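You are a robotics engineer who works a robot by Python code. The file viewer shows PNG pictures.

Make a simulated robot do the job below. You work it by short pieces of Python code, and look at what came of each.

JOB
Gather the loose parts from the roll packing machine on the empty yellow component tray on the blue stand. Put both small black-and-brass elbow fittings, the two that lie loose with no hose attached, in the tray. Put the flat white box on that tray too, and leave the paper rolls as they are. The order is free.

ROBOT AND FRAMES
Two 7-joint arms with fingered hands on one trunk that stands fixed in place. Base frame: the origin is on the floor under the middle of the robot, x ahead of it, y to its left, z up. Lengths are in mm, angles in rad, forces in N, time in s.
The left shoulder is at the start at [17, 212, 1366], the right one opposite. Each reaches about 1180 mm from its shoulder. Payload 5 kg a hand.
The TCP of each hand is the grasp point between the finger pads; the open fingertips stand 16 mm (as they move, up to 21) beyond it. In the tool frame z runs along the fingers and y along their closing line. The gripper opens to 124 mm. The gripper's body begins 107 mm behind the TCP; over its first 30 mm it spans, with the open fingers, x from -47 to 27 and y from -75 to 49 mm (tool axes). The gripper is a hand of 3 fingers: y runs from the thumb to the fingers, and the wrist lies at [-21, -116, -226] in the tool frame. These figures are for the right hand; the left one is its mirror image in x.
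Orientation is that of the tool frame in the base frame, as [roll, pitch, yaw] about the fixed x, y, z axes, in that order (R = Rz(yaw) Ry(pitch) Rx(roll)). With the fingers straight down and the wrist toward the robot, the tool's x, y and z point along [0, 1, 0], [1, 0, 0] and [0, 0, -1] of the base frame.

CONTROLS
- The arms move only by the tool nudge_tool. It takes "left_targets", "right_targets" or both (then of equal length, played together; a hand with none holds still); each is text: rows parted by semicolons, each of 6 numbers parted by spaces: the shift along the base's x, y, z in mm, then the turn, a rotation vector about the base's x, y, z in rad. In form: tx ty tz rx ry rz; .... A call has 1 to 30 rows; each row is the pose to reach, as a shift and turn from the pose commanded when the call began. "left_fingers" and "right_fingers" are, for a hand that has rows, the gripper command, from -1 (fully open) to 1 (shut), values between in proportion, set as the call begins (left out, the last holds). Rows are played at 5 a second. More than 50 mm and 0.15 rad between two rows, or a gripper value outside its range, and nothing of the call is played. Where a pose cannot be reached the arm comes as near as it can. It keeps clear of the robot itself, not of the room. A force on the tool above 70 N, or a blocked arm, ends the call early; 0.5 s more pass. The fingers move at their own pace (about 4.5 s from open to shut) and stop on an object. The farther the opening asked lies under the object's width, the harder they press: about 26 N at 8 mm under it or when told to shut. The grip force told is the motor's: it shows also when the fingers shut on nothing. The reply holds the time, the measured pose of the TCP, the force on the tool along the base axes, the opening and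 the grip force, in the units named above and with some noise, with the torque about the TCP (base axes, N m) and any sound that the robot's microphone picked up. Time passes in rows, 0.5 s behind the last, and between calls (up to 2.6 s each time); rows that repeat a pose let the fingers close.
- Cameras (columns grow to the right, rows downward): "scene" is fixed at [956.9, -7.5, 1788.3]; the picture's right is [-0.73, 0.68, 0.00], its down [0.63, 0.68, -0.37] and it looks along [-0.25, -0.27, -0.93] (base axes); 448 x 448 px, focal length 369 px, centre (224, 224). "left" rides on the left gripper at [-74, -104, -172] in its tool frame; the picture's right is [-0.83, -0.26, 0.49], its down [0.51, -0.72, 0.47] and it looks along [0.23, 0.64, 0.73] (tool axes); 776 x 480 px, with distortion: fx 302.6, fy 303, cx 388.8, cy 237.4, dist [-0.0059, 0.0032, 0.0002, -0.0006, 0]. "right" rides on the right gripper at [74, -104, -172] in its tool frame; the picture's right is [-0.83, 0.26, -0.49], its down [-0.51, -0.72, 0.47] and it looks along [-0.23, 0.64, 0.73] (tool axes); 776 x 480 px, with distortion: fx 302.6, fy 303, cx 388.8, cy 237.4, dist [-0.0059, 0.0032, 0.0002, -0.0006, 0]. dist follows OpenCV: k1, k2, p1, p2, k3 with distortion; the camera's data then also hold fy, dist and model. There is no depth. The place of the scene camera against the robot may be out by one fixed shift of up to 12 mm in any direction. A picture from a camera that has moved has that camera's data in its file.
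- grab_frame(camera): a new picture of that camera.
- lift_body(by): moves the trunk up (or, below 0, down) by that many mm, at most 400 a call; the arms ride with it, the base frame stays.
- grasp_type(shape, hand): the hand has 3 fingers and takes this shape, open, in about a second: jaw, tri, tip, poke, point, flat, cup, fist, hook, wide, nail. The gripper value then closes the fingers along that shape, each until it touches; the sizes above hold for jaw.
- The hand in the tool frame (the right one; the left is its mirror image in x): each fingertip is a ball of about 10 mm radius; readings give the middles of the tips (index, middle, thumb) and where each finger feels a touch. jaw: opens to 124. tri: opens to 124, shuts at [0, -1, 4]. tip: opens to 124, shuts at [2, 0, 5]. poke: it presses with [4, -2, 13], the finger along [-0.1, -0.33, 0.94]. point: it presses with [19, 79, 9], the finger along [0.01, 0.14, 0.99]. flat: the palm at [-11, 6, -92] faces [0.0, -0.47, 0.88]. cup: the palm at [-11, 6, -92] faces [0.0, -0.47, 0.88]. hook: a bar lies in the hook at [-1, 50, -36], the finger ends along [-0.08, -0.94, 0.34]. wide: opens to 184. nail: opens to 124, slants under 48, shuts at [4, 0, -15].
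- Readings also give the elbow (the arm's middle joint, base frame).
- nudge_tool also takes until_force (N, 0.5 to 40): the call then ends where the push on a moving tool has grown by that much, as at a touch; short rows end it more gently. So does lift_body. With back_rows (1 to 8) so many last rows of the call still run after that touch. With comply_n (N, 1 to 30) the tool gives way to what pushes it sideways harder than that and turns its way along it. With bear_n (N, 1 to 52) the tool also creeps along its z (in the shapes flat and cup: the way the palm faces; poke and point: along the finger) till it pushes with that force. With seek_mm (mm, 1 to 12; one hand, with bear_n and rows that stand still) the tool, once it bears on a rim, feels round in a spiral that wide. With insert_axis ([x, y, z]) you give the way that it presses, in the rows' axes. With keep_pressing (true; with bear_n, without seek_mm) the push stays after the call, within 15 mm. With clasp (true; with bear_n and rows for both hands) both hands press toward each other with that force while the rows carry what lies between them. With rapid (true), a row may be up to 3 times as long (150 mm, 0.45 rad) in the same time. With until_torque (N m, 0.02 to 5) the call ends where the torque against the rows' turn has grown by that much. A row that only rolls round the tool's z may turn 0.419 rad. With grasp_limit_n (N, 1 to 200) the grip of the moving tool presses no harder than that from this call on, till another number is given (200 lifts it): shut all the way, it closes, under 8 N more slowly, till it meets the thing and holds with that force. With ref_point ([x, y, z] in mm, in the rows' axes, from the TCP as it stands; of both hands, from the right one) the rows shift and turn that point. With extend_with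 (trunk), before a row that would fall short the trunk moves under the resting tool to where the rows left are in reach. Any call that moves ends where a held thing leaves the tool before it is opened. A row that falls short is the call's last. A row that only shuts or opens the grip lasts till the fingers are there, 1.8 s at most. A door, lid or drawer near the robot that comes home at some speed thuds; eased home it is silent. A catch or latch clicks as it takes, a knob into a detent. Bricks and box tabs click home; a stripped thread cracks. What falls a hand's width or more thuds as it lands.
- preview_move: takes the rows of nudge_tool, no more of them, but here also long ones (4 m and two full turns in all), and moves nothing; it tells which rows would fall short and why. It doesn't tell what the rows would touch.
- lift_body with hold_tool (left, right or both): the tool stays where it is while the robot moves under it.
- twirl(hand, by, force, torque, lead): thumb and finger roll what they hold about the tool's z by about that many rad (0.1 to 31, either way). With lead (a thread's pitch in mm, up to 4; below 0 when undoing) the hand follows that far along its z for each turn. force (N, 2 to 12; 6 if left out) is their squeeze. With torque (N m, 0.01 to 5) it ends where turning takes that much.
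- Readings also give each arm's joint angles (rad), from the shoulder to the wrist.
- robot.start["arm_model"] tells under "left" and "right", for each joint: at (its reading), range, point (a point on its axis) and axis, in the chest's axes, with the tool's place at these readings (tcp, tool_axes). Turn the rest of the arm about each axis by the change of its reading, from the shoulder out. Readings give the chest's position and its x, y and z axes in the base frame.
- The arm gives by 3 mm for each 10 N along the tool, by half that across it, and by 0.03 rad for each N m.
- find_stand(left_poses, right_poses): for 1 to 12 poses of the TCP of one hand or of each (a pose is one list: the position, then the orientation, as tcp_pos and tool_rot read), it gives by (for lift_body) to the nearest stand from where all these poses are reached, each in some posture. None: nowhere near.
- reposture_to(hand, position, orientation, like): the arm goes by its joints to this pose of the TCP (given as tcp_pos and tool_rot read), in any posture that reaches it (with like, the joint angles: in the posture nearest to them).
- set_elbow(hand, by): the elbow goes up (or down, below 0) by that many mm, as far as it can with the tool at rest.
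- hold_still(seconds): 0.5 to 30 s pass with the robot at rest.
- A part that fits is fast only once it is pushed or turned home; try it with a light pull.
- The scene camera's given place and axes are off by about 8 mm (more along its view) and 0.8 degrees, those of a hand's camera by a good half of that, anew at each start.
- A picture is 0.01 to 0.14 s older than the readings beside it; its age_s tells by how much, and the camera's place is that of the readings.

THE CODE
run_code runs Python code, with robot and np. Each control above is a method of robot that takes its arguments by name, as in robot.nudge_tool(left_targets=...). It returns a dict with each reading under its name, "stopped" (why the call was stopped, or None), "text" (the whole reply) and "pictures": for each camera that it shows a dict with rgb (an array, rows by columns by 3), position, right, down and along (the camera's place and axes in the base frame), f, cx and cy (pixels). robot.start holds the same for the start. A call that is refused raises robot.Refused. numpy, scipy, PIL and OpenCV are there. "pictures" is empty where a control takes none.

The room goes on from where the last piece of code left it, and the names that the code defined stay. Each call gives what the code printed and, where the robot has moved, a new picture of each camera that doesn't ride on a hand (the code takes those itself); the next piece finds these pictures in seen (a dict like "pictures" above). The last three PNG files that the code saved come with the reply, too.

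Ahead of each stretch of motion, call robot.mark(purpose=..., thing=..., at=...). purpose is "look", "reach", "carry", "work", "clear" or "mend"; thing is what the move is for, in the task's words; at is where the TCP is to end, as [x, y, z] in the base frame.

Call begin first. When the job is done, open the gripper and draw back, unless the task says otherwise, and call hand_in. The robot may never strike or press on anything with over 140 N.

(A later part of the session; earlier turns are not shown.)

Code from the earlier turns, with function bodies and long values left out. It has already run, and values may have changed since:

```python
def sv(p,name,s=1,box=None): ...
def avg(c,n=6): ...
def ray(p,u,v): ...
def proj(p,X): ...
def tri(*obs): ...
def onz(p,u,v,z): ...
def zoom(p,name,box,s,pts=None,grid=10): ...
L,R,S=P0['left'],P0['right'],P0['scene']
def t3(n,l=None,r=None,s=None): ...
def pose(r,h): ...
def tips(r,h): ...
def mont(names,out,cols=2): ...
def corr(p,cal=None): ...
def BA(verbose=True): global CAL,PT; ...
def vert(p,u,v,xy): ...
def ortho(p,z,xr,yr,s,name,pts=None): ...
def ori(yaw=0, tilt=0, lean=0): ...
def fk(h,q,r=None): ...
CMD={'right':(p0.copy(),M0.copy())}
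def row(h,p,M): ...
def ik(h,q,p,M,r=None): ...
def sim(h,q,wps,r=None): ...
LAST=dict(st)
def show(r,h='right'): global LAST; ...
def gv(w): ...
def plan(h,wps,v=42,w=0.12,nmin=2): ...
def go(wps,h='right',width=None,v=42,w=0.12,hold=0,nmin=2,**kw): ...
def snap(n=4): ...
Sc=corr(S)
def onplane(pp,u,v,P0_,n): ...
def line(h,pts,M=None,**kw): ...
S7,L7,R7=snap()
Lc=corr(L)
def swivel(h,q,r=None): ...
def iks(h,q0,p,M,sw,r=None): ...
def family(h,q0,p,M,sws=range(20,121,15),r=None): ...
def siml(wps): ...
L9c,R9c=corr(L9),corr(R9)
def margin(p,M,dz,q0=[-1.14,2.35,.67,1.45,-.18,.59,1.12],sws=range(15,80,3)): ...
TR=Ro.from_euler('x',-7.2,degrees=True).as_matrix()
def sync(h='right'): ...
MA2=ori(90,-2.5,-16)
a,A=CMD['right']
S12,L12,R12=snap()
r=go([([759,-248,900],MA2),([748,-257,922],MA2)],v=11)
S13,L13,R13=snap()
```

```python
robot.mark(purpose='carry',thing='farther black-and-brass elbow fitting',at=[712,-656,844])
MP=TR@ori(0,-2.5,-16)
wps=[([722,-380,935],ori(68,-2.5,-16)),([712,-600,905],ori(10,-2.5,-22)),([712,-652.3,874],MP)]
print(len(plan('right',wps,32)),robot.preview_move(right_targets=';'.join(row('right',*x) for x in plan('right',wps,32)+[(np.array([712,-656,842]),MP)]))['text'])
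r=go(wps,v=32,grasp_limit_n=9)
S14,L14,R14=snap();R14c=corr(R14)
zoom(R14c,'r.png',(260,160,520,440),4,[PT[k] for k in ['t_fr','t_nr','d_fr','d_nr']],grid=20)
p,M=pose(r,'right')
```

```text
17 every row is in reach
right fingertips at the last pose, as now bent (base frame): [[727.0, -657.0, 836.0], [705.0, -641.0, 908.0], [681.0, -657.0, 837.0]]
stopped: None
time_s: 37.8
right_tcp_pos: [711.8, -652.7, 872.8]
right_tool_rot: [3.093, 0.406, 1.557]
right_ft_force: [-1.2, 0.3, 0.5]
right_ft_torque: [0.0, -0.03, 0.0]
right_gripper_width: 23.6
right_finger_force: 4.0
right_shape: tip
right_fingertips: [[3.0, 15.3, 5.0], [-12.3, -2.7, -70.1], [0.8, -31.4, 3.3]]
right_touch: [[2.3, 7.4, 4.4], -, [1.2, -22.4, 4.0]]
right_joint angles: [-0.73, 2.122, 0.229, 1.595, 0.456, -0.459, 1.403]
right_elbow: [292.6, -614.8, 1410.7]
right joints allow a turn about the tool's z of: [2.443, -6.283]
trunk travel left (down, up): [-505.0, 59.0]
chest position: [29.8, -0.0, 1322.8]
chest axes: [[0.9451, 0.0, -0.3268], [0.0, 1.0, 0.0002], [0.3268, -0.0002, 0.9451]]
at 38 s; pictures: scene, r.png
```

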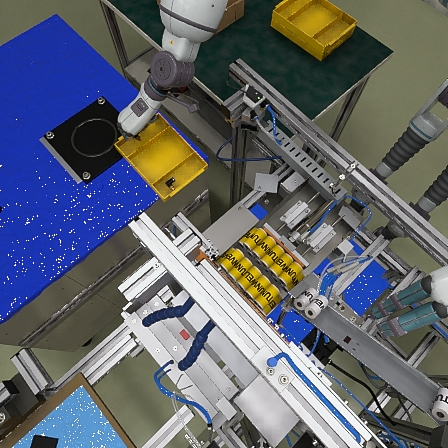

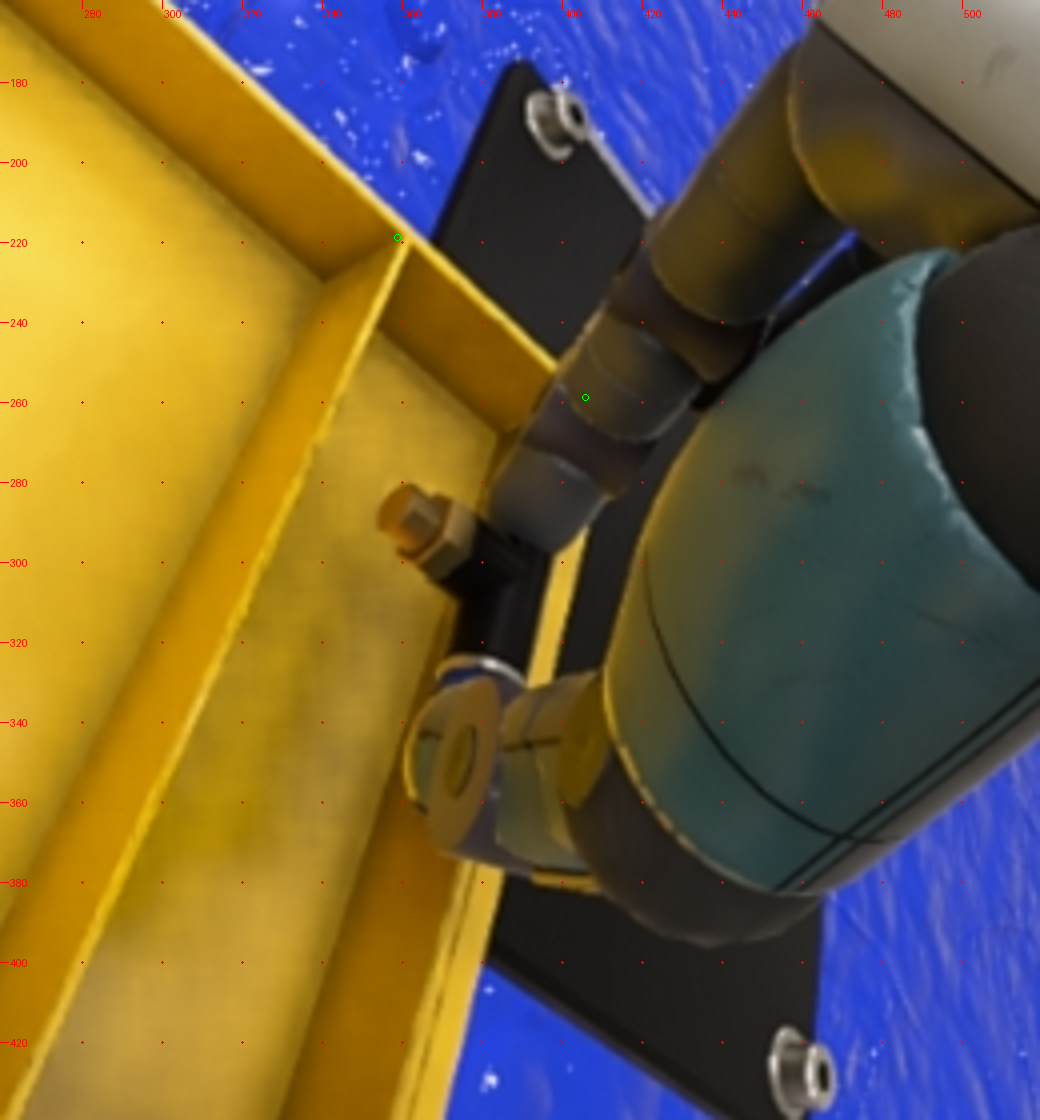

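```python
a,A=CMD['right'];NT=TR@[0,0,1]
r=line('right',[a-NT*d for d in [5,10,15,20,24,27,29,30.2,31]],until_force=2)
S15,L15,R15=snap()
zoom(corr(R15),'r.png',(260,160,520,440),4,[PT[k] for k in ['t_fr','t_nr','d_fr','d_nr']],grid=20)
```

```text
stopped: None
time_s: 39.8
right_tcp_pos: [710.8, -657.4, 844.3]
right_tool_rot: [3.093, 0.406, 1.557]
right_ft_force: [-0.8, 0.4, -0.5]
right_ft_torque: [0.0, 0.04, -0.02]
right_gripper_width: 24.0
right_finger_force: 3.9
right_shape: tip
right_fingertips: [[3.0, 15.3, 5.0], [-12.6, -4.5, -68.4], [0.8, -31.4, 3.3]]
right_touch: [[3.4, 7.4, 5.3], -, [0.7, -22.9, 3.6]]
right_joint angles: [-0.827, 2.11, 0.298, 1.553, 0.398, -0.457, 1.44]
right_elbow: [293.9, -618.5, 1388.0]
right joints allow a turn about the tool's z of: [2.443, -2.269]
trunk travel left (down, up): [-505.0, 59.0]
chest position: [29.8, 0.3, 1322.8]
chest axes: [[0.9451, 0.0, -0.3268], [0.0, 1.0, -0.0001], [0.3268, 0.0001, 0.9451]]
at 40 s; pictures: scene, r.png
```

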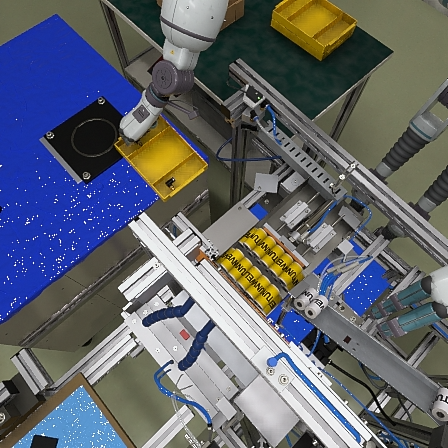

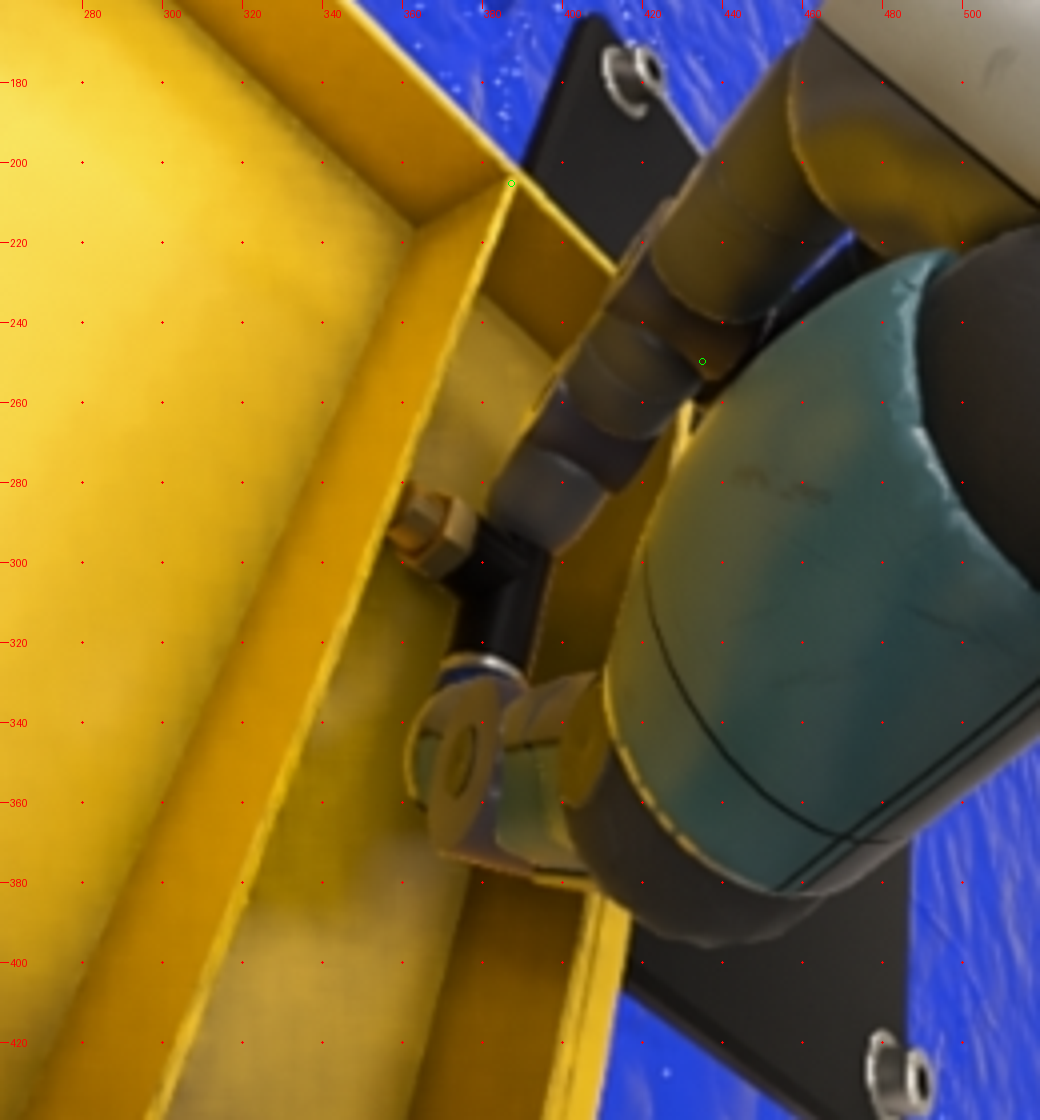

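```python
robot.mark(purpose='clear',thing='farther black-and-brass elbow fitting',at=[700,-648,915])
a,A=CMD['right']
r=line('right',[a+NT*d+[dx,0,0] for d,dx in [(-0.3,0),(0,-1),(0.5,-2),(1,-3),(6,-4),(17,-4),(35,-6),(55,-9),(68,-11),(73,-12)]],right_fingers=gv(54))
S16,L16,R16=snap()
sv(R16,'r.png',2);sv(L16,'l.png',2)
```

```text
stopped: None
time_s: 43.3
right_tcp_pos: [698.3, -648.6, 913.7]
right_tool_rot: [3.093, 0.406, 1.557]
right_ft_force: [0.2, 0.2, -0.8]
right_ft_torque: [0.0, -0.08, 0.04]
right_gripper_width: 52.8
right_finger_force: 0.1
right_shape: tip
right_fingertips: [[0.1, 36.3, 4.6], [-12.8, -3.8, -57.1], [-0.1, -37.8, 2.5]]
right_joint angles: [-0.576, 2.122, 0.124, 1.677, 0.515, -0.475, 1.353]
right_elbow: [268.9, -617.3, 1443.5]
right joints allow a turn about the tool's z of: [2.443, -6.283]
trunk travel left (down, up): [-505.0, 59.0]
chest position: [27.4, -0.2, 1323.4]
chest axes: [[0.9456, 0.0, -0.3252], [0.0, 1.0, 0.0], [0.3252, 0.0, 0.9456]]
at 43 s; pictures: scene, r.png, l.png
```

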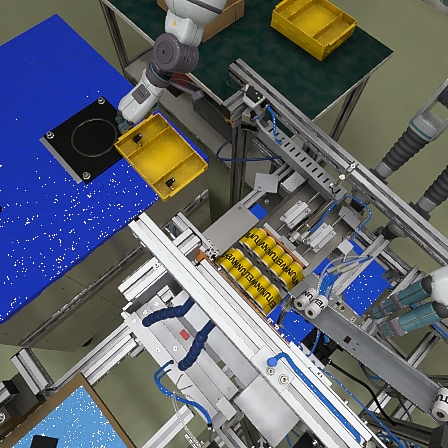

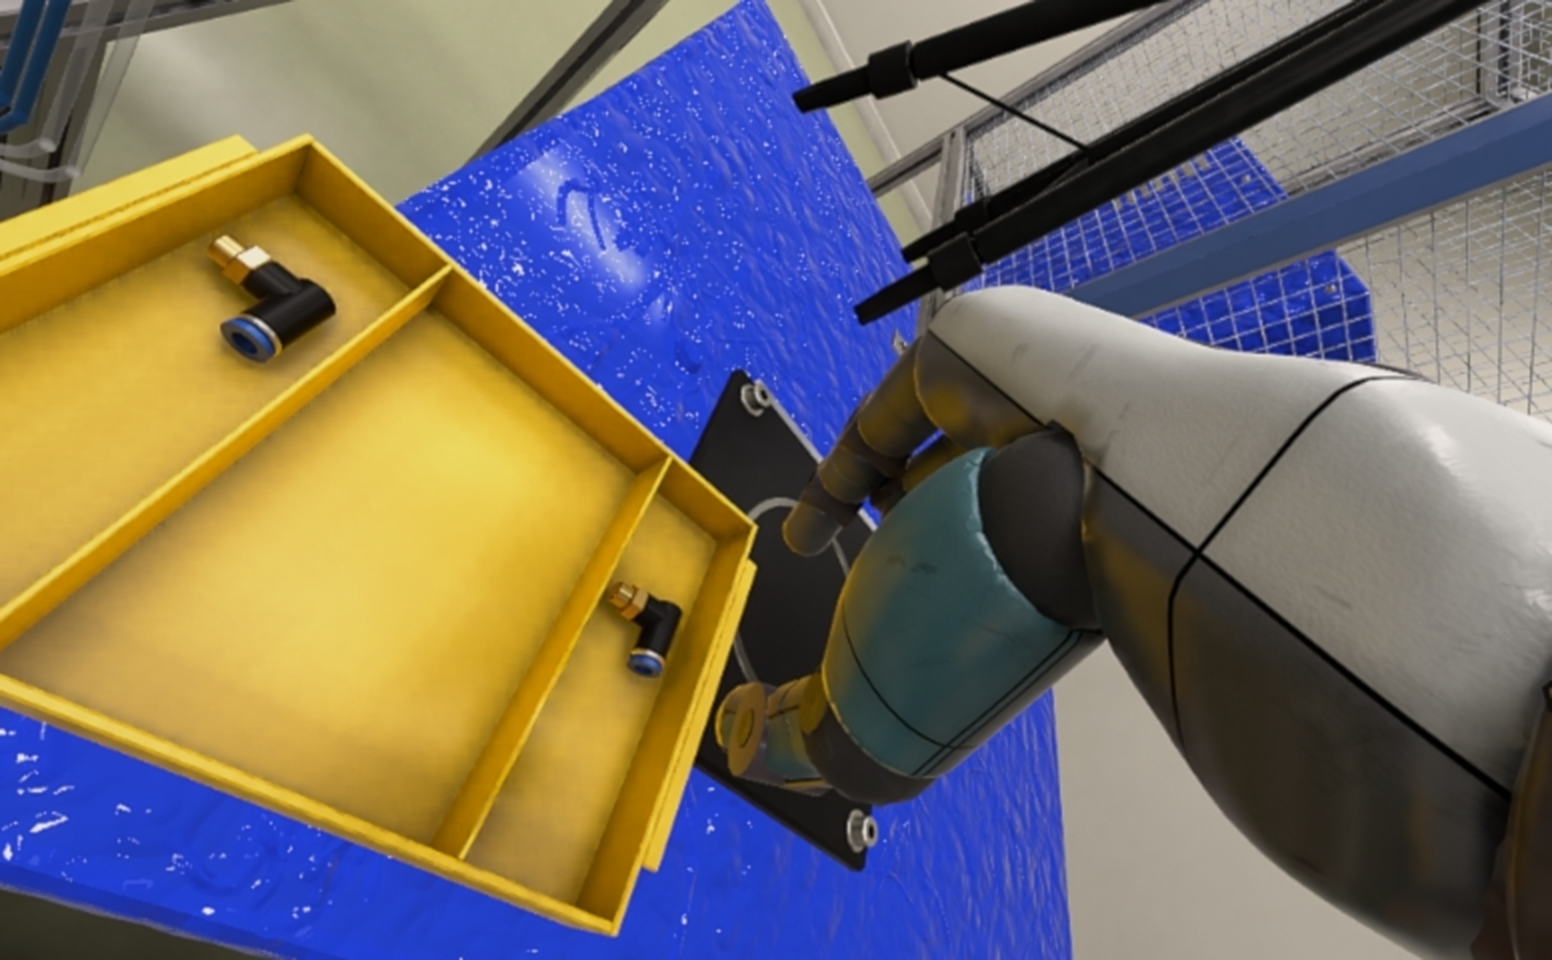

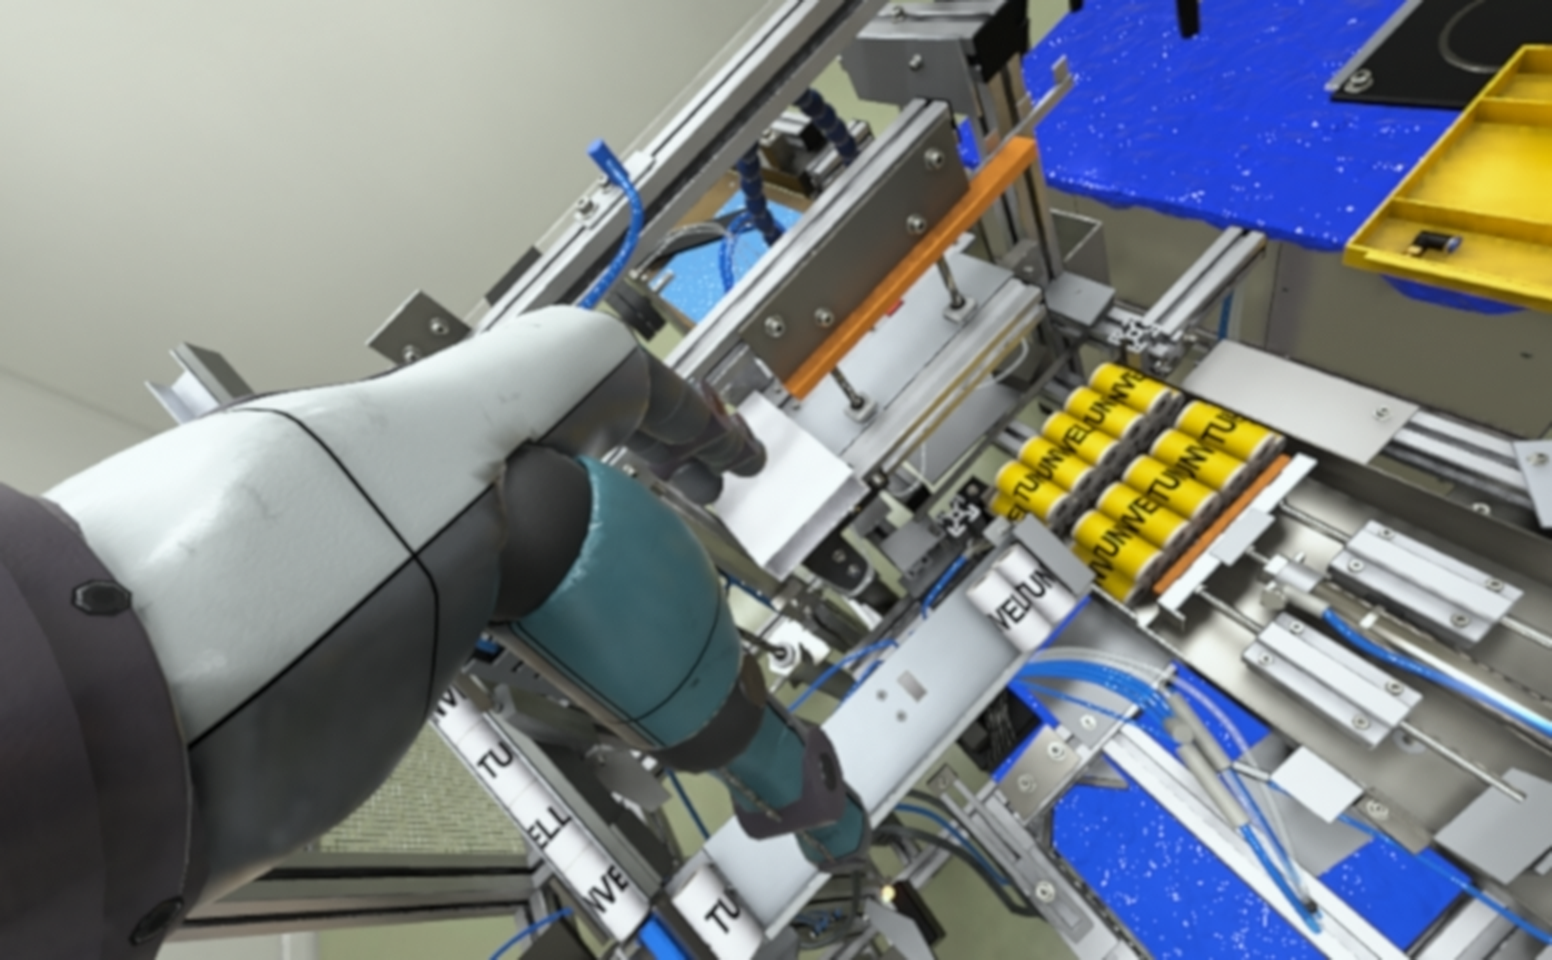

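```python
def atx(p,u,v,xs):
    o,d=ray(p,u,v);return [(o+d*(x-o[0])/d[0]).round(0).tolist() for x in xs]
def aty(p,u,v,ys):
    o,d=ray(p,u,v);return [(o+d*(y-o[1])/d[1]).round(0).tolist() for y in ys]
print('R9 duct +x edge',aty(R9c,545,78,[170,200,230,260]))
print('R9 duct holes',aty(R9c,538,63,[170,200,230,260]))
print('R9 rod',aty(R9c,570,76,[170,200,230,260]))
print('R9 post -x edge',aty(R9c,570,103,[150,170,200]),'groove',aty(R9c,570,120,[150,170,200]),'+x',aty(R9c,570,130,[150,170,200]))
print('small plate corners',tri((R9c,630.5,77.5),(Lc,122,200)),tri((R9c,661,57),(Lc,80,175)),'bolt',tri((R9c,641,60),(Lc,87,203)))
print('big plate top left',tri((R9c,677,70),(Lc,113,145),(L9c,387,187)))
zoom(L16,'l.png',(290,150,470,360),7)
zoom(L,'l2.png',(0,100,330,480),4,grid=20)
zoom(S16,'s.png',(280,330,448,448),8)
```

```text
R9 duct +x edge [[834.0, 170.0, 1089.0], [846.0, 200.0, 1088.0], [857.0, 230.0, 1087.0], [869.0, 260.0, 1085.0]]
R9 duct holes [[807.0, 170.0, 1090.0], [817.0, 200.0, 1089.0], [827.0, 230.0, 1088.0], [837.0, 260.0, 1087.0]]
R9 rod [[854.0, 170.0, 1119.0], [867.0, 200.0, 1119.0], [879.0, 230.0, 1119.0], [892.0, 260.0, 1120.0]]
R9 post -x edge [[885.0, 150.0, 1103.0], [895.0, 170.0, 1103.0], [910.0, 200.0, 1103.0]] groove [[912.0, 150.0, 1093.0], [923.0, 170.0, 1092.0], [939.0, 200.0, 1091.0]] +x [[929.0, 150.0, 1087.0], [940.0, 170.0, 1086.0], [957.0, 200.0, 1084.0]]
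small plate corners (array([ 867.8,   92.1, 1172.3]), [0.9, 0.9]) (array([ 857.8,   79.5, 1202.6]), [0.6, 0.6]) bolt (array([ 857.6,  100.5, 1188.4]), [1.2, 1.2])
big plate top left (array([ 864.8,   47.1, 1203.2]), [2.6, 2.3, 0.5])
at 43 s; pictures: l.png, l2.png, s.png
```

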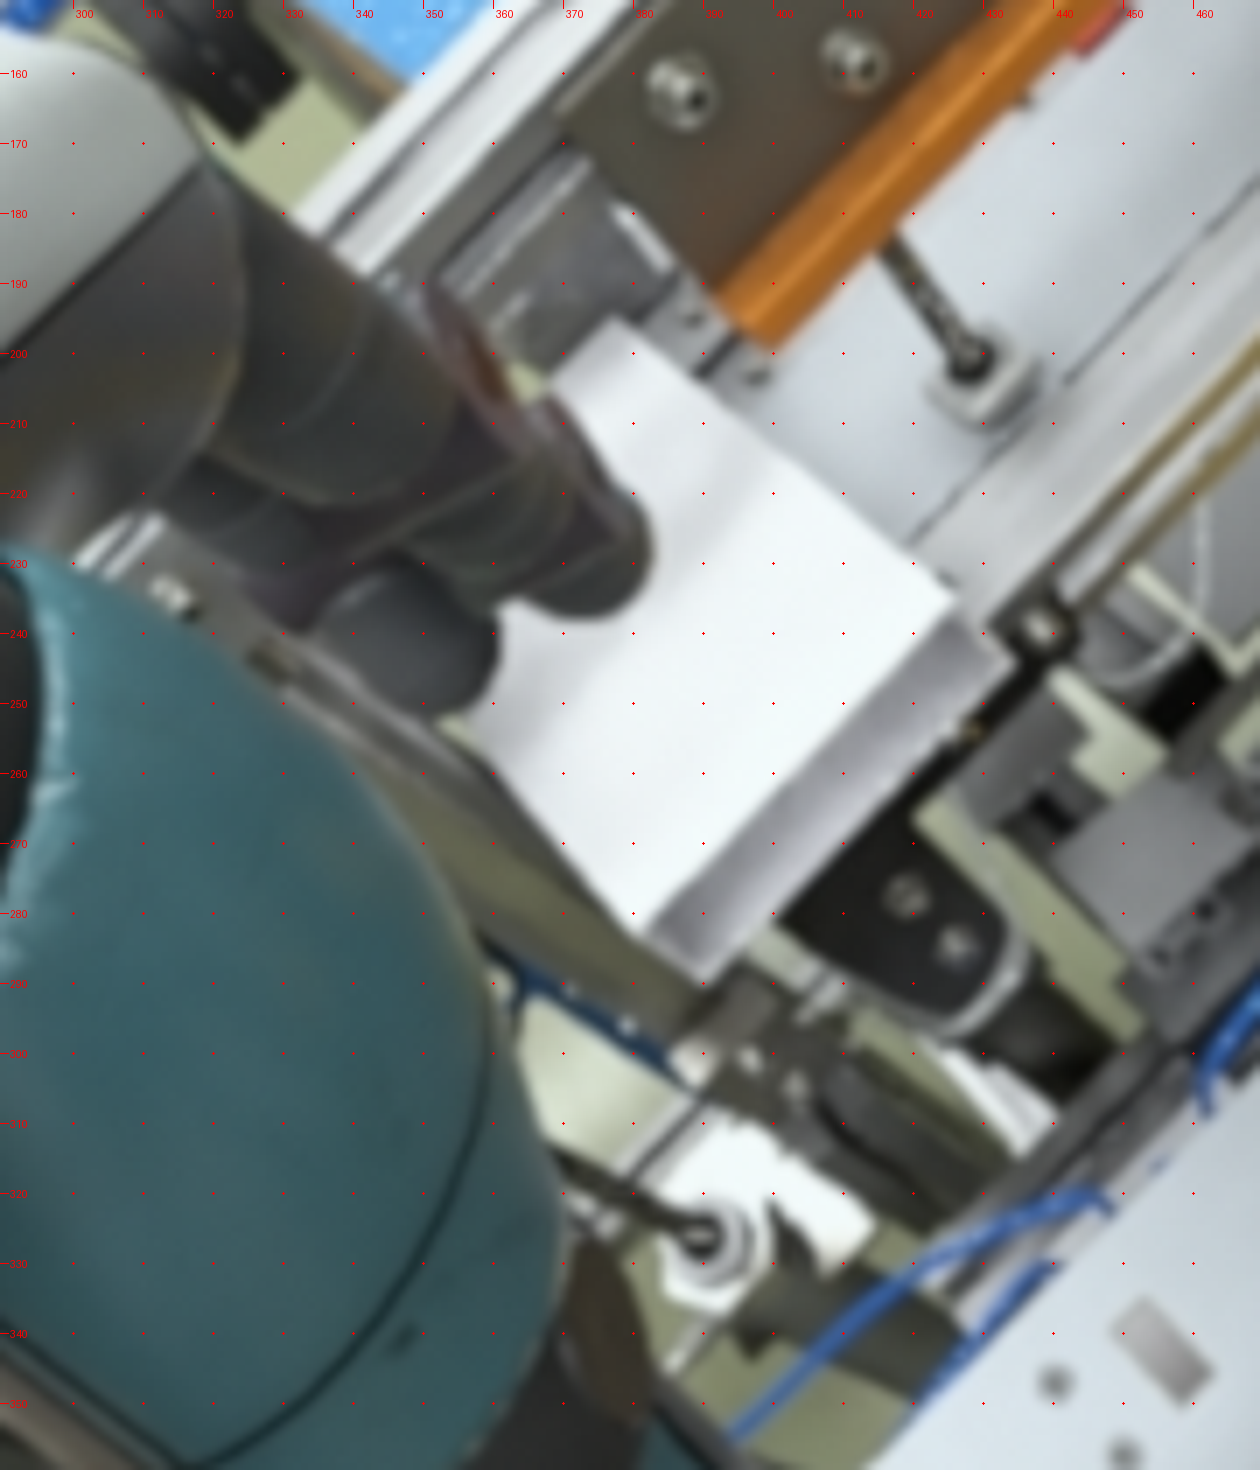

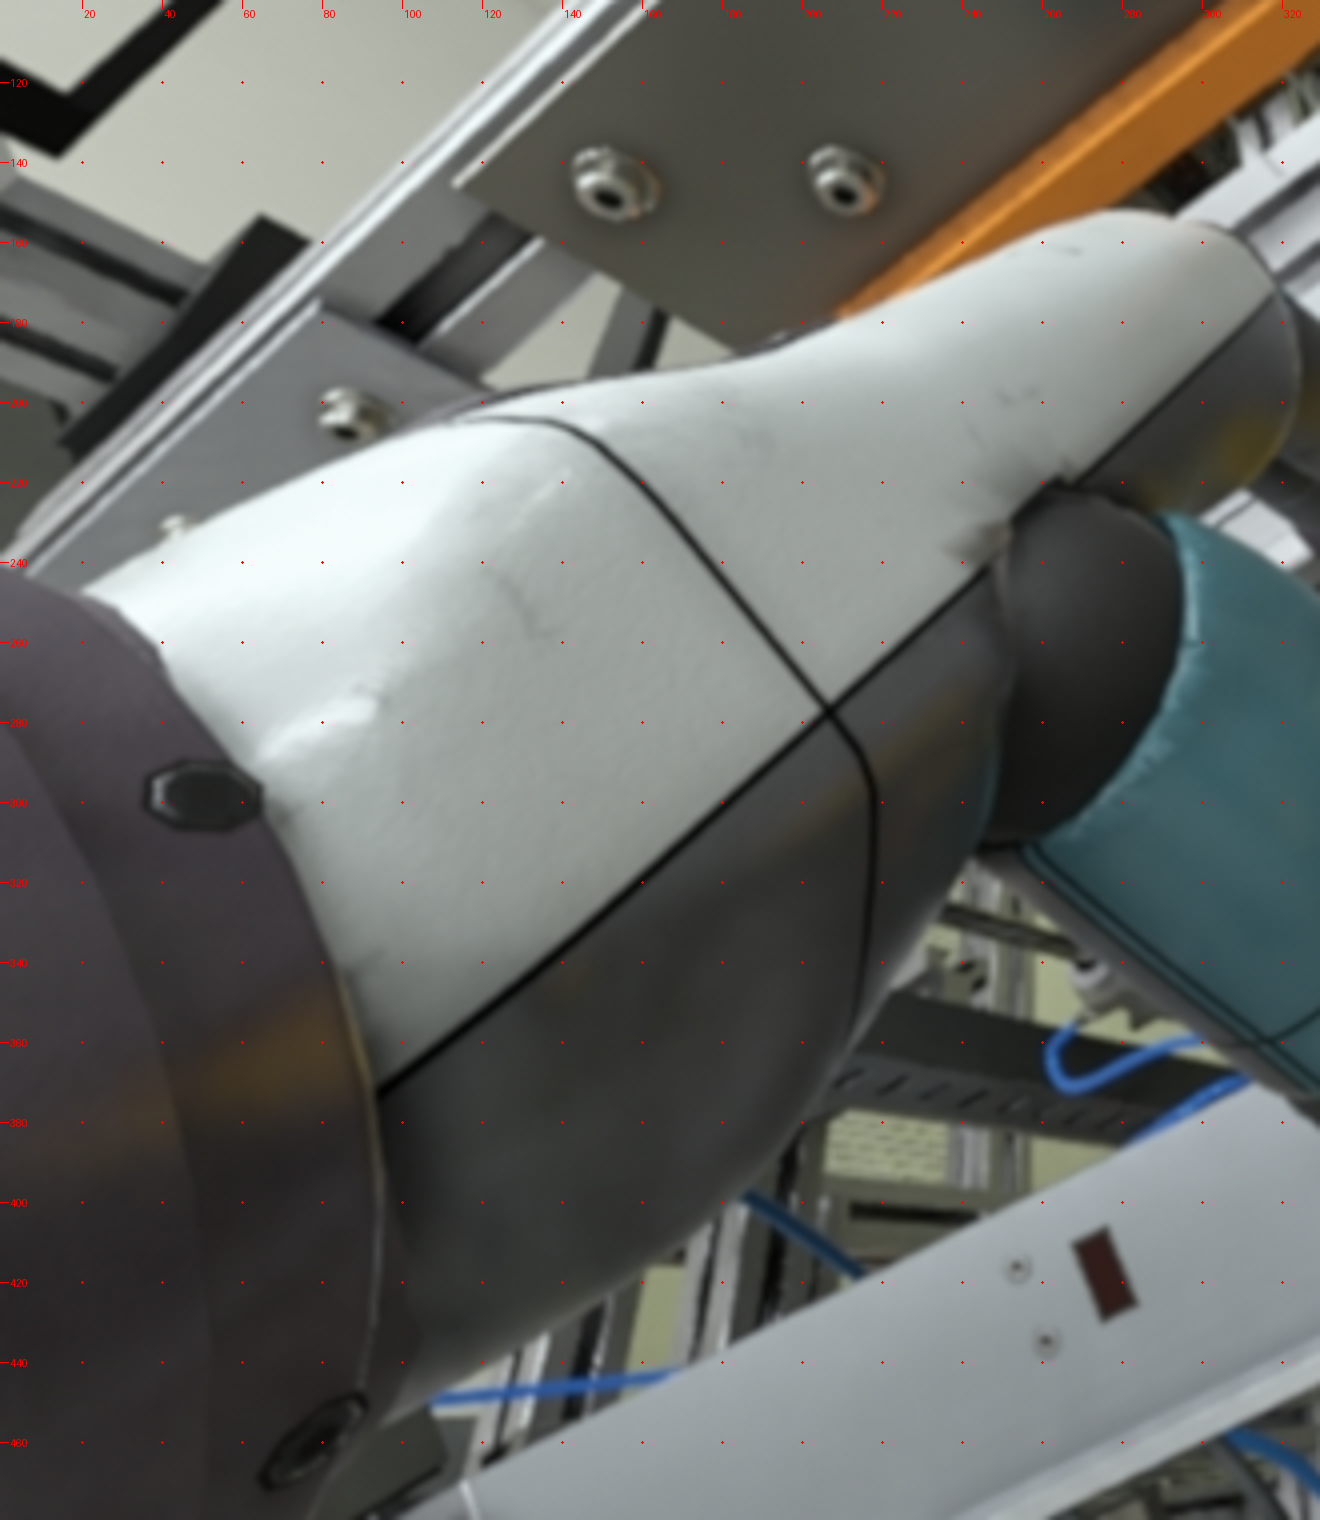

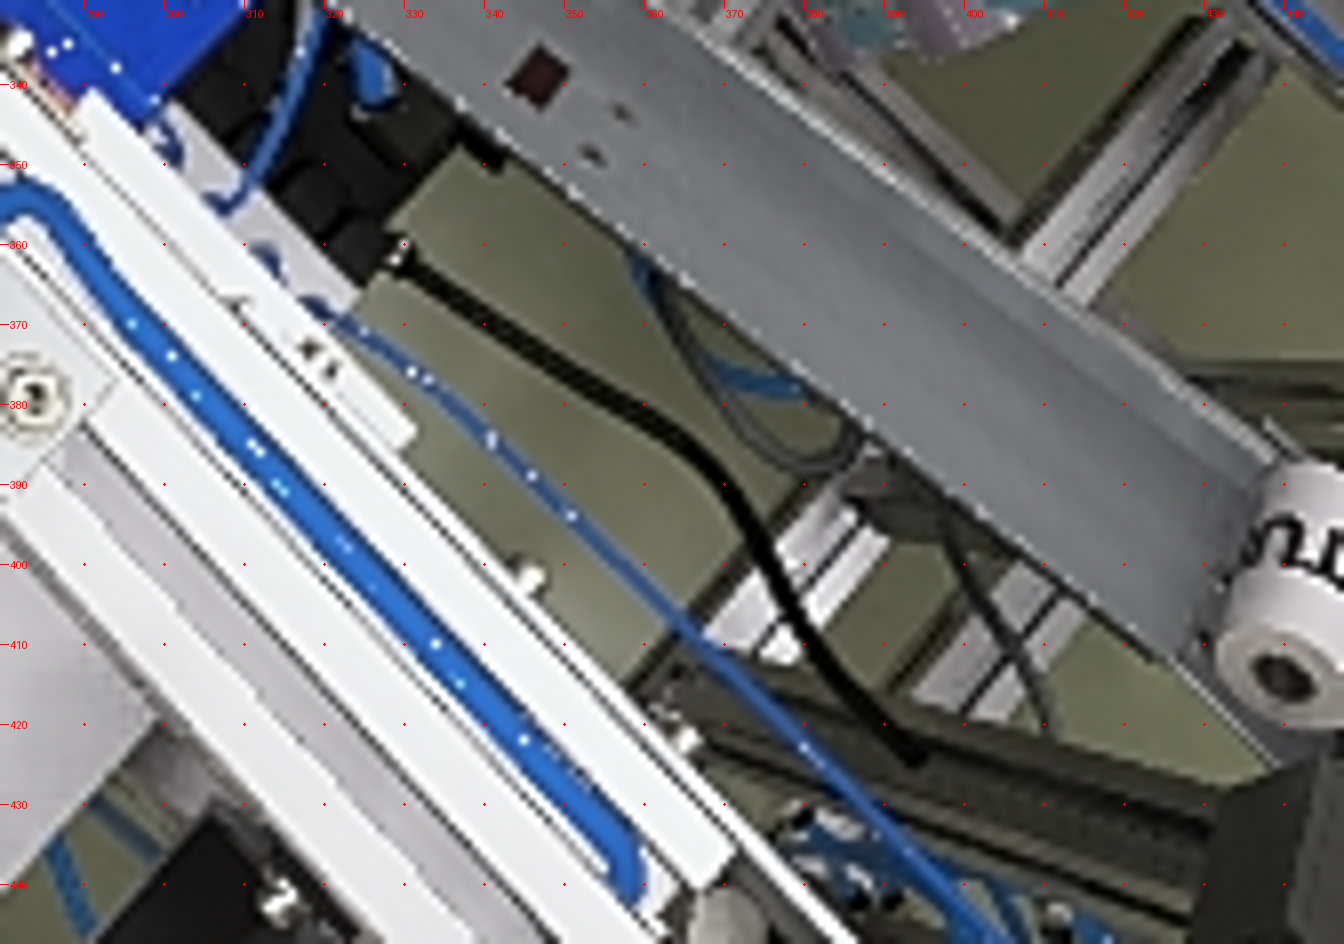

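```python
L16c=corr(L16)
def az(*obs):
    A=np.zeros((2,2));b=np.zeros(2)
    for p,u,v in obs:
        o,d=ray(p,u,v);d2=d[:2]/np.linalg.norm(d[:2]);M=np.eye(2)-np.outer(d2,d2);A+=M;b+=M@o[:2]
    return np.linalg.solve(A,b).round(0)
print('post left edge',az((L16c,360,284),(R9c,570,103)),'post right edge',az((L16c,350,262),(R9c,570,111)),az((L16c,345,249),(R9c,570,130)))
print('duct',az((Lc,230,350),(R9c,545,78)),az((Lc,230,366),(R9c,538,67)))
print('rod',az((Lc,245,330),(L16c,375,319),(R9c,570,76)))
print('box', tri((L16c,379.5,282.5),(L9c,395.5,293.5),(R9c,532,91.5)),tri((L16c,426.5,235),(L9c,438.5,248.5),(R9c,538,118)),tri((L16c,389.5,290),(L9c,404,299.5),(R9c,514.5,102)),tri((L16c,435.5,244.5),(L9c,445.5,256),(R9c,518.5,131.5)),tri((L16c,377,194.5),(L9c,389,208),(Sc,232.5,399)))
print('far corners on z',onz(Sc,232.5,399,1065),onz(Sc,273,448.5,1065),onz(Sc,299.5,419.5,1065),onz(Sc,258,374,1065),onz(L9c,389,208,1065),onz(L16c,377,194.5,1065))
print('R9 top edge right side',aty(R9c,560,157,[51.5]),aty(R9c,538,118,[51.5]),aty(R9c,569,160,[151]))
print('dark plate screws',tri((L16c,419,277.5),(L9c,429.5,286),(R9c,509,137.5)))
print('nut',tri((L16c,438,239),(L9c,448.5,251)))
print('jaw foot',tri((L16c,480,155),(L9c,486,171),(Lc,401,153)))
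print(LAST['left_tcp_pos'],LAST['left_elbow'])
```

```text
post left edge [905. 191.] post right edge [907. 169.] [936. 162.]
duct [878. 284.] [851. 280.]
rod [877. 224.]
box (array([ 833.4,  152.3, 1065.5]), [1.0, 1.6, 1.3]) (array([ 832.4,   53. , 1065. ]), [0.9, 0.9, 0.3]) (array([ 832.1,  152.2, 1037. ]), [1.2, 1.3, 1.4]) (array([ 832.6,   51.7, 1035. ]), [2.4, 0.5, 2.5]) (array([ 984.7,   52.5, 1060.2]), [1.3, 0.7, 1.5])
far corners on z [ 984.3   50.6 1065. ] [ 986.6  153.8 1065. ] [ 920.8  154.8 1065. ] [ 921.7   52.5 1065. ] [ 980.5   53.2 1065. ] [ 978.5   54.3 1065. ]
R9 top edge right side [[905.0, 52.0, 1065.0]] [[832.0, 52.0, 1065.0]] [[984.0, 151.0, 1064.0]]
dark plate screws (array([ 843.6,  104.7, 1002.5]), [10.8, 8.0, 18.8])
nut (array([ 847. ,   40.3, 1016.7]), [1.0, 1.0])
jaw foot (array([ 891.3, -112. , 1037.4]), [1.2, 1.6, 0.4])
[680.3, 131.2, 1244.3] [427.1, 454.7, 1151.4]
at 43 s; pictures: none, as the robot has not moved
```

```python
import time
MB=ori(90,0,-40);PG=np.array([866,102,1052.]);PRE=np.array([770,95,1110.])
def simpath(wps,q=None,v=42):
    q=np.array(LAST['right_joint angles'] if q is None else q);out=[]
    for p,M in plan('right',wps,v):
        q=ik('right',q,p,M,LAST);pts,_,_=fk('right',q,LAST);out.append((p,q.copy(),pts,np.linalg.norm(pts[-1]-p)))
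    return out
print(robot.preview_move(right_targets=';'.join([row('right',[680,-400,1100],ori(45,0,-30)),row('right',PRE,MB),row('right',PG,MB)]))['text'])
res=[]
for x in [520,580,640]:
  for y in [-650,-730,-820]:
    for z in [1000,1100,1200]:
      for o in [(0,0,-20),(30,0,0)]:
        wps=[([x,y,z],ori(*o)),([740,y+130,max(z,1100)],ori(50,0,-25)),(PRE,MB)]
        out=simpath(wps);res.append((len(out),x,y,z,o,round(max(a[3] for a in out),1),out[-1][1].round(2),round(min(a[1][1] for a in out),2),out[-1][2][3].round(0)))
for a in sorted(res,key=lambda a:a[0]): print(a)
```

```text
1.09, -0.63, -0.25]), np.float64(2.14), array([ 465., -443., 1353.]))
(29, 580, -650, 1000, (30, 0, 0), np.float64(28.2), array([-1.14,  2.57,  1.4 ,  1.81,  1.09, -0.63, -0.25]), np.float64(2.11), array([ 465., -443., 1353.]))
(29, 580, -650, 1100, (30, 0, 0), np.float64(28.2), array([-1.14,  2.57,  1.4 ,  1.81,  1.09, -0.63, -0.25]), np.float64(2.13), array([ 465., -443., 1353.]))
(29, 640, -650, 1100, (0, 0, -20), np.float64(68.8), array([-1.14,  2.57,  1.4 ,  1.81,  1.09, -0.63, -0.24]), np.float64(2.13), array([ 465., -443., 1354.]))
(30, 520, -650, 1000, (0, 0, -20), np.float64(80.3), array([-1.13,  2.57,  1.39,  1.81,  1.09, -0.63, -0.24]), np.float64(2.02), array([ 465., -443., 1357.]))
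(30, 520, -650, 1000, (30, 0, 0), np.float64(28.2), array([-1.14,  2.57,  1.4 ,  1.81,  1.09, -0.63, -0.25]), np.float64(2.09), array([ 465., -443., 1353.]))
(30, 520, -650, 1100, (30, 0, 0), np.float64(28.3), array([-1.14,  2.57,  1.4 ,  1.81,  1.09, -0.63, -0.25]), np.float64(2.12), array([ 465., -443., 1354.]))
(30, 580, -650, 1100, (0, 0, -20), np.float64(71.3), array([-1.14,  2.57,  1.4 ,  1.81,  1.09, -0.63, -0.24]), np.float64(2.12), array([ 465., -443., 1354.]))
(30, 640, -650, 1200, (30, 0, 0), np.float64(39.6), array([-1.14,  2.57,  1.4 ,  1.81,  1.09, -0.63, -0.25]), np.float64(2.14), array([ 465., -443., 1353.]))
(30, 640, -730, 1000, (0, 0, -20), np.float64(71.6), array([-1.13,  2.57,  1.39,  1.81,  1.09, -0.63, -0.24]), np.float64(2.12), array([ 465., -443., 1355.]))
(30, 640, -730, 1000, (30, 0, 0), np.float64(30.3), array([-1.14,  2.57,  1.4 ,  1.81,  1.09, -0.63, -0.24]), np.float64(2.13), array([ 465., -443., 1354.]))
(30, 640, -730, 1100, (30, 0, 0), np.float64(28.3), array([-1.14,  2.57,  1.4 ,  1.81,  1.09, -0.63, -0.25]), np.float64(2.13), array([ 465., -443., 1354.]))
(31, 520, -650, 1100, (0, 0, -20), np.float64(74.8), array([-1.13,  2.57,  1.39,  1.81,  1.09, -0.63, -0.24]), np.float64(2.09), array([ 465., -443., 1355.]))
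(31, 580, -650, 1200, (30, 0, 0), np.float64(37.3), array([-1.14,  2.57,  1.4 ,  1.81,  1.09, -0.64, -0.25]), np.float64(2.13), array([ 465., -443., 1353.]))
(31, 580, -730, 1000, (0, 0, -20), np.float64(74.3), array([-1.13,  2.57,  1.39,  1.81,  1.09, -0.63, -0.24]), np.float64(2.07), array([ 465., -443., 1355.]))
(31, 580, -730, 1000, (30, 0, 0), np.float64(30.8), array([-1.14,  2.57,  1.4 ,  1.81,  1.09, -0.63, -0.25]), np.float64(2.11), array([ 465., -443., 1354.]))
(31, 580, -730, 1100, (30, 0, 0), np.float64(28.3), array([-1.14,  2.57,  1.4 ,  1.81,  1.09, -0.63, -0.25]), np.float64(2.12), array([ 465., -443., 1354.]))
(31, 640, -730, 1100, (0, 0, -20), np.float64(63.4), array([-1.14,  2.57,  1.4 ,  1.81,  1.09, -0.63, -0.24]), np.float64(2.13), array([ 465., -443., 1354.]))
(32, 520, -650, 1200, (30, 0, 0), np.float64(30.4), array([-1.14,  2.57,  1.4 ,  1.81,  1.09, -0.63, -0.25]), np.float64(2.12), array([ 465., -443., 1353.]))
(32, 520, -730, 1000, (0, 0, -20), np.float64(77.6), array([-1.13,  2.57,  1.39,  1.81,  1.09, -0.63, -0.24]), np.float64(2.02), array([ 465., -443., 1357.]))
(32, 520, -730, 1000, (30, 0, 0), np.float64(30.2), array([-1.14,  2.57,  1.4 ,  1.81,  1.09, -0.63, -0.25]), np.float64(2.09), array([ 465., -443., 1354.]))
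(32, 580, -650, 1200, (0, 0, -20), np.float64(105.4), array([-1.1 ,  2.57,  1.35,  1.81,  1.09, -0.6 , -0.21]), np.float64(2.13), array([ 463., -443., 1369.]))
(32, 580, -730, 1100, (0, 0, -20), np.float64(67.3), array([-1.14,  2.57,  1.4 ,  1.81,  1.09, -0.63, -0.24]), np.float64(2.12), array([ 465., -443., 1354.]))
(32, 640, -650, 1200, (0, 0, -20), np.float64(113.3), array([-1.08,  2.57,  1.33,  1.81,  1.09, -0.59, -0.2 ]), np.float64(2.13), array([ 463., -443., 1374.]))
(32, 640, -730, 1200, (30, 0, 0), np.float64(29.4), array([-1.14,  2.57,  1.4 ,  1.81,  1.09, -0.63, -0.25]), np.float64(2.14), array([ 465., -443., 1353.]))
(32, 640, -820, 1000, (30, 0, 0), np.float64(28.7), array([-1.14,  2.57,  1.4 ,  1.81,  1.09, -0.63, -0.24]), np.float64(2.13), array([ 465., -443., 1354.]))
(33, 520, -650, 1200, (0, 0, -20), np.float64(101.9), array([-1.1 ,  2.57,  1.35,  1.81,  1.09, -0.6 , -0.22]), np.float64(2.11), array([ 464., -443., 1367.]))
(33, 520, -730, 1100, (0, 0, -20), np.float64(71.4), array([-1.13,  2.57,  1.39,  1.81,  1.09, -0.63, -0.24]), np.float64(2.09), array([ 465., -443., 1355.]))
(33, 520, -730, 1100, (30, 0, 0), np.float64(28.2), array([-1.14,  2.57,  1.4 ,  1.81,  1.09, -0.63, -0.25]), np.float64(2.11), array([ 465., -443., 1353.]))
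(33, 580, -730, 1200, (30, 0, 0), np.float64(29.8), array([-1.14,  2.57,  1.4 ,  1.81,  1.09, -0.63, -0.25]), np.float64(2.13), array([ 465., -443., 1353.]))
(33, 580, -820, 1000, (30, 0, 0), np.float64(29.8), array([-1.14,  2.57,  1.4 ,  1.81,  1.09, -0.63, -0.24]), np.float64(2.11), array([ 465., -443., 1354.]))
(33, 640, -820, 1100, (30, 0, 0), np.float64(28.4), array([-1.14,  2.57,  1.4 ,  1.81,  1.09, -0.63, -0.24]), np.float64(2.13), array([ 465., -443., 1354.]))
(34, 520, -730, 1200, (30, 0, 0), np.float64(28.2), array([-1.14,  2.57,  1.4 ,  1.81,  1.09, -0.63, -0.25]), np.float64(2.12), array([ 465., -443., 1353.]))
(34, 580, -730, 1200, (0, 0, -20), np.float64(91.2), array([-1.11,  2.57,  1.36,  1.81,  1.09, -0.61, -0.22]), np.float64(2.13), array([ 464., -443., 1364.]))
(34, 580, -820, 1000, (0, 0, -20), np.float64(69.5), array([-1.13,  2.57,  1.39,  1.81,  1.09, -0.63, -0.24]), np.float64(2.07), array([ 465., -443., 1355.]))
(34, 580, -820, 1100, (30, 0, 0), np.float64(28.4), array([-1.14,  2.57,  1.4 ,  1.81,  1.09, -0.63, -0.24]), np.float64(2.12), array([ 465., -443., 1354.]))
(34, 640, -730, 1200, (0, 0, -20), np.float64(98.9), array([-1.1 ,  2.57,  1.35,  1.81,  1.09, -0.6 , -0.22]), np.float64(2.13), array([ 464., -443., 1367.]))
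(34, 640, -820, 1000, (0, 0, -20), np.float64(65.9), array([-1.14,  2.57,  1.4 ,  1.81,  1.09, -0.63, -0.24]), np.float64(2.11), array([ 465., -443., 1354.]))
(35, 520, -730, 1200, (0, 0, -20), np.float64(90.6), array([-1.11,  2.57,  1.37,  1.81,  1.09, -0.61, -0.23]), np.float64(2.11), array([ 464., -443., 1363.]))
(35, 520, -820, 1000, (0, 0, -20), np.float64(73.9), array([-1.13,  2.57,  1.39,  1.81,  1.09, -0.63, -0.24]), np.float64(2.02), array([ 465., -443., 1356.]))
(35, 520, -820, 1000, (30, 0, 0), np.float64(31.0), array([-1.14,  2.57,  1.4 ,  1.81,  1.09, -0.63, -0.25]), np.float64(2.09), array([ 465., -443., 1354.]))
(35, 580, -820, 1100, (0, 0, -20), np.float64(60.8), array([-1.14,  2.57,  1.4 ,  1.81,  1.09, -0.63, -0.24]), np.float64(2.11), array([ 465., -443., 1354.]))
(35, 640, -820, 1100, (0, 0, -20), np.float64(53.8), array([-1.14,  2.57,  1.4 ,  1.81,  1.09, -0.63, -0.25]), np.float64(2.13), array([ 465., -443., 1353.]))
(35, 640, -820, 1200, (30, 0, 0), np.float64(28.4), array([-1.14,  2.57,  1.4 ,  1.81,  1.09, -0.63, -0.25]), np.float64(2.13), array([ 465., -443., 1353.]))
(36, 520, -820, 1100, (0, 0, -20), np.float64(65.9), array([-1.13,  2.57,  1.4 ,  1.81,  1.09, -0.63, -0.24]), np.float64(2.08), array([ 465., -443., 1355.]))
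(36, 520, -820, 1100, (30, 0, 0), np.float64(28.3), array([-1.14,  2.57,  1.4 ,  1.81,  1.09, -0.63, -0.25]), np.float64(2.11), array([ 465., -443., 1354.]))
(36, 580, -820, 1200, (30, 0, 0), np.float64(31.3), array([-1.14,  2.57,  1.4 ,  1.81,  1.09, -0.63, -0.25]), np.float64(2.13), array([ 465., -443., 1353.]))
(37, 520, -820, 1200, (30, 0, 0), np.float64(29.4), array([-1.14,  2.57,  1.4 ,  1.81,  1.09, -0.63, -0.25]), np.float64(2.12), array([ 465., -443., 1353.]))
(37, 580, -820, 1200, (0, 0, -20), np.float64(84.6), array([-1.12,  2.57,  1.38,  1.81,  1.09, -0.62, -0.23]), np.float64(2.12), array([ 465., -443., 1359.]))
(37, 640, -820, 1200, (0, 0, -20), np.float64(85.0), array([-1.12,  2.57,  1.38,  1.81,  1.09, -0.62, -0.23]), np.float64(2.13), array([ 465., -443., 1359.]))
(38, 520, -820, 1200, (0, 0, -20), np.float64(84.9), array([-1.12,  2.57,  1.38,  1.81,  1.09, -0.62, -0.23]), np.float64(2.11), array([ 465., -443., 1359.]))
at 43 s; pictures: scene
```

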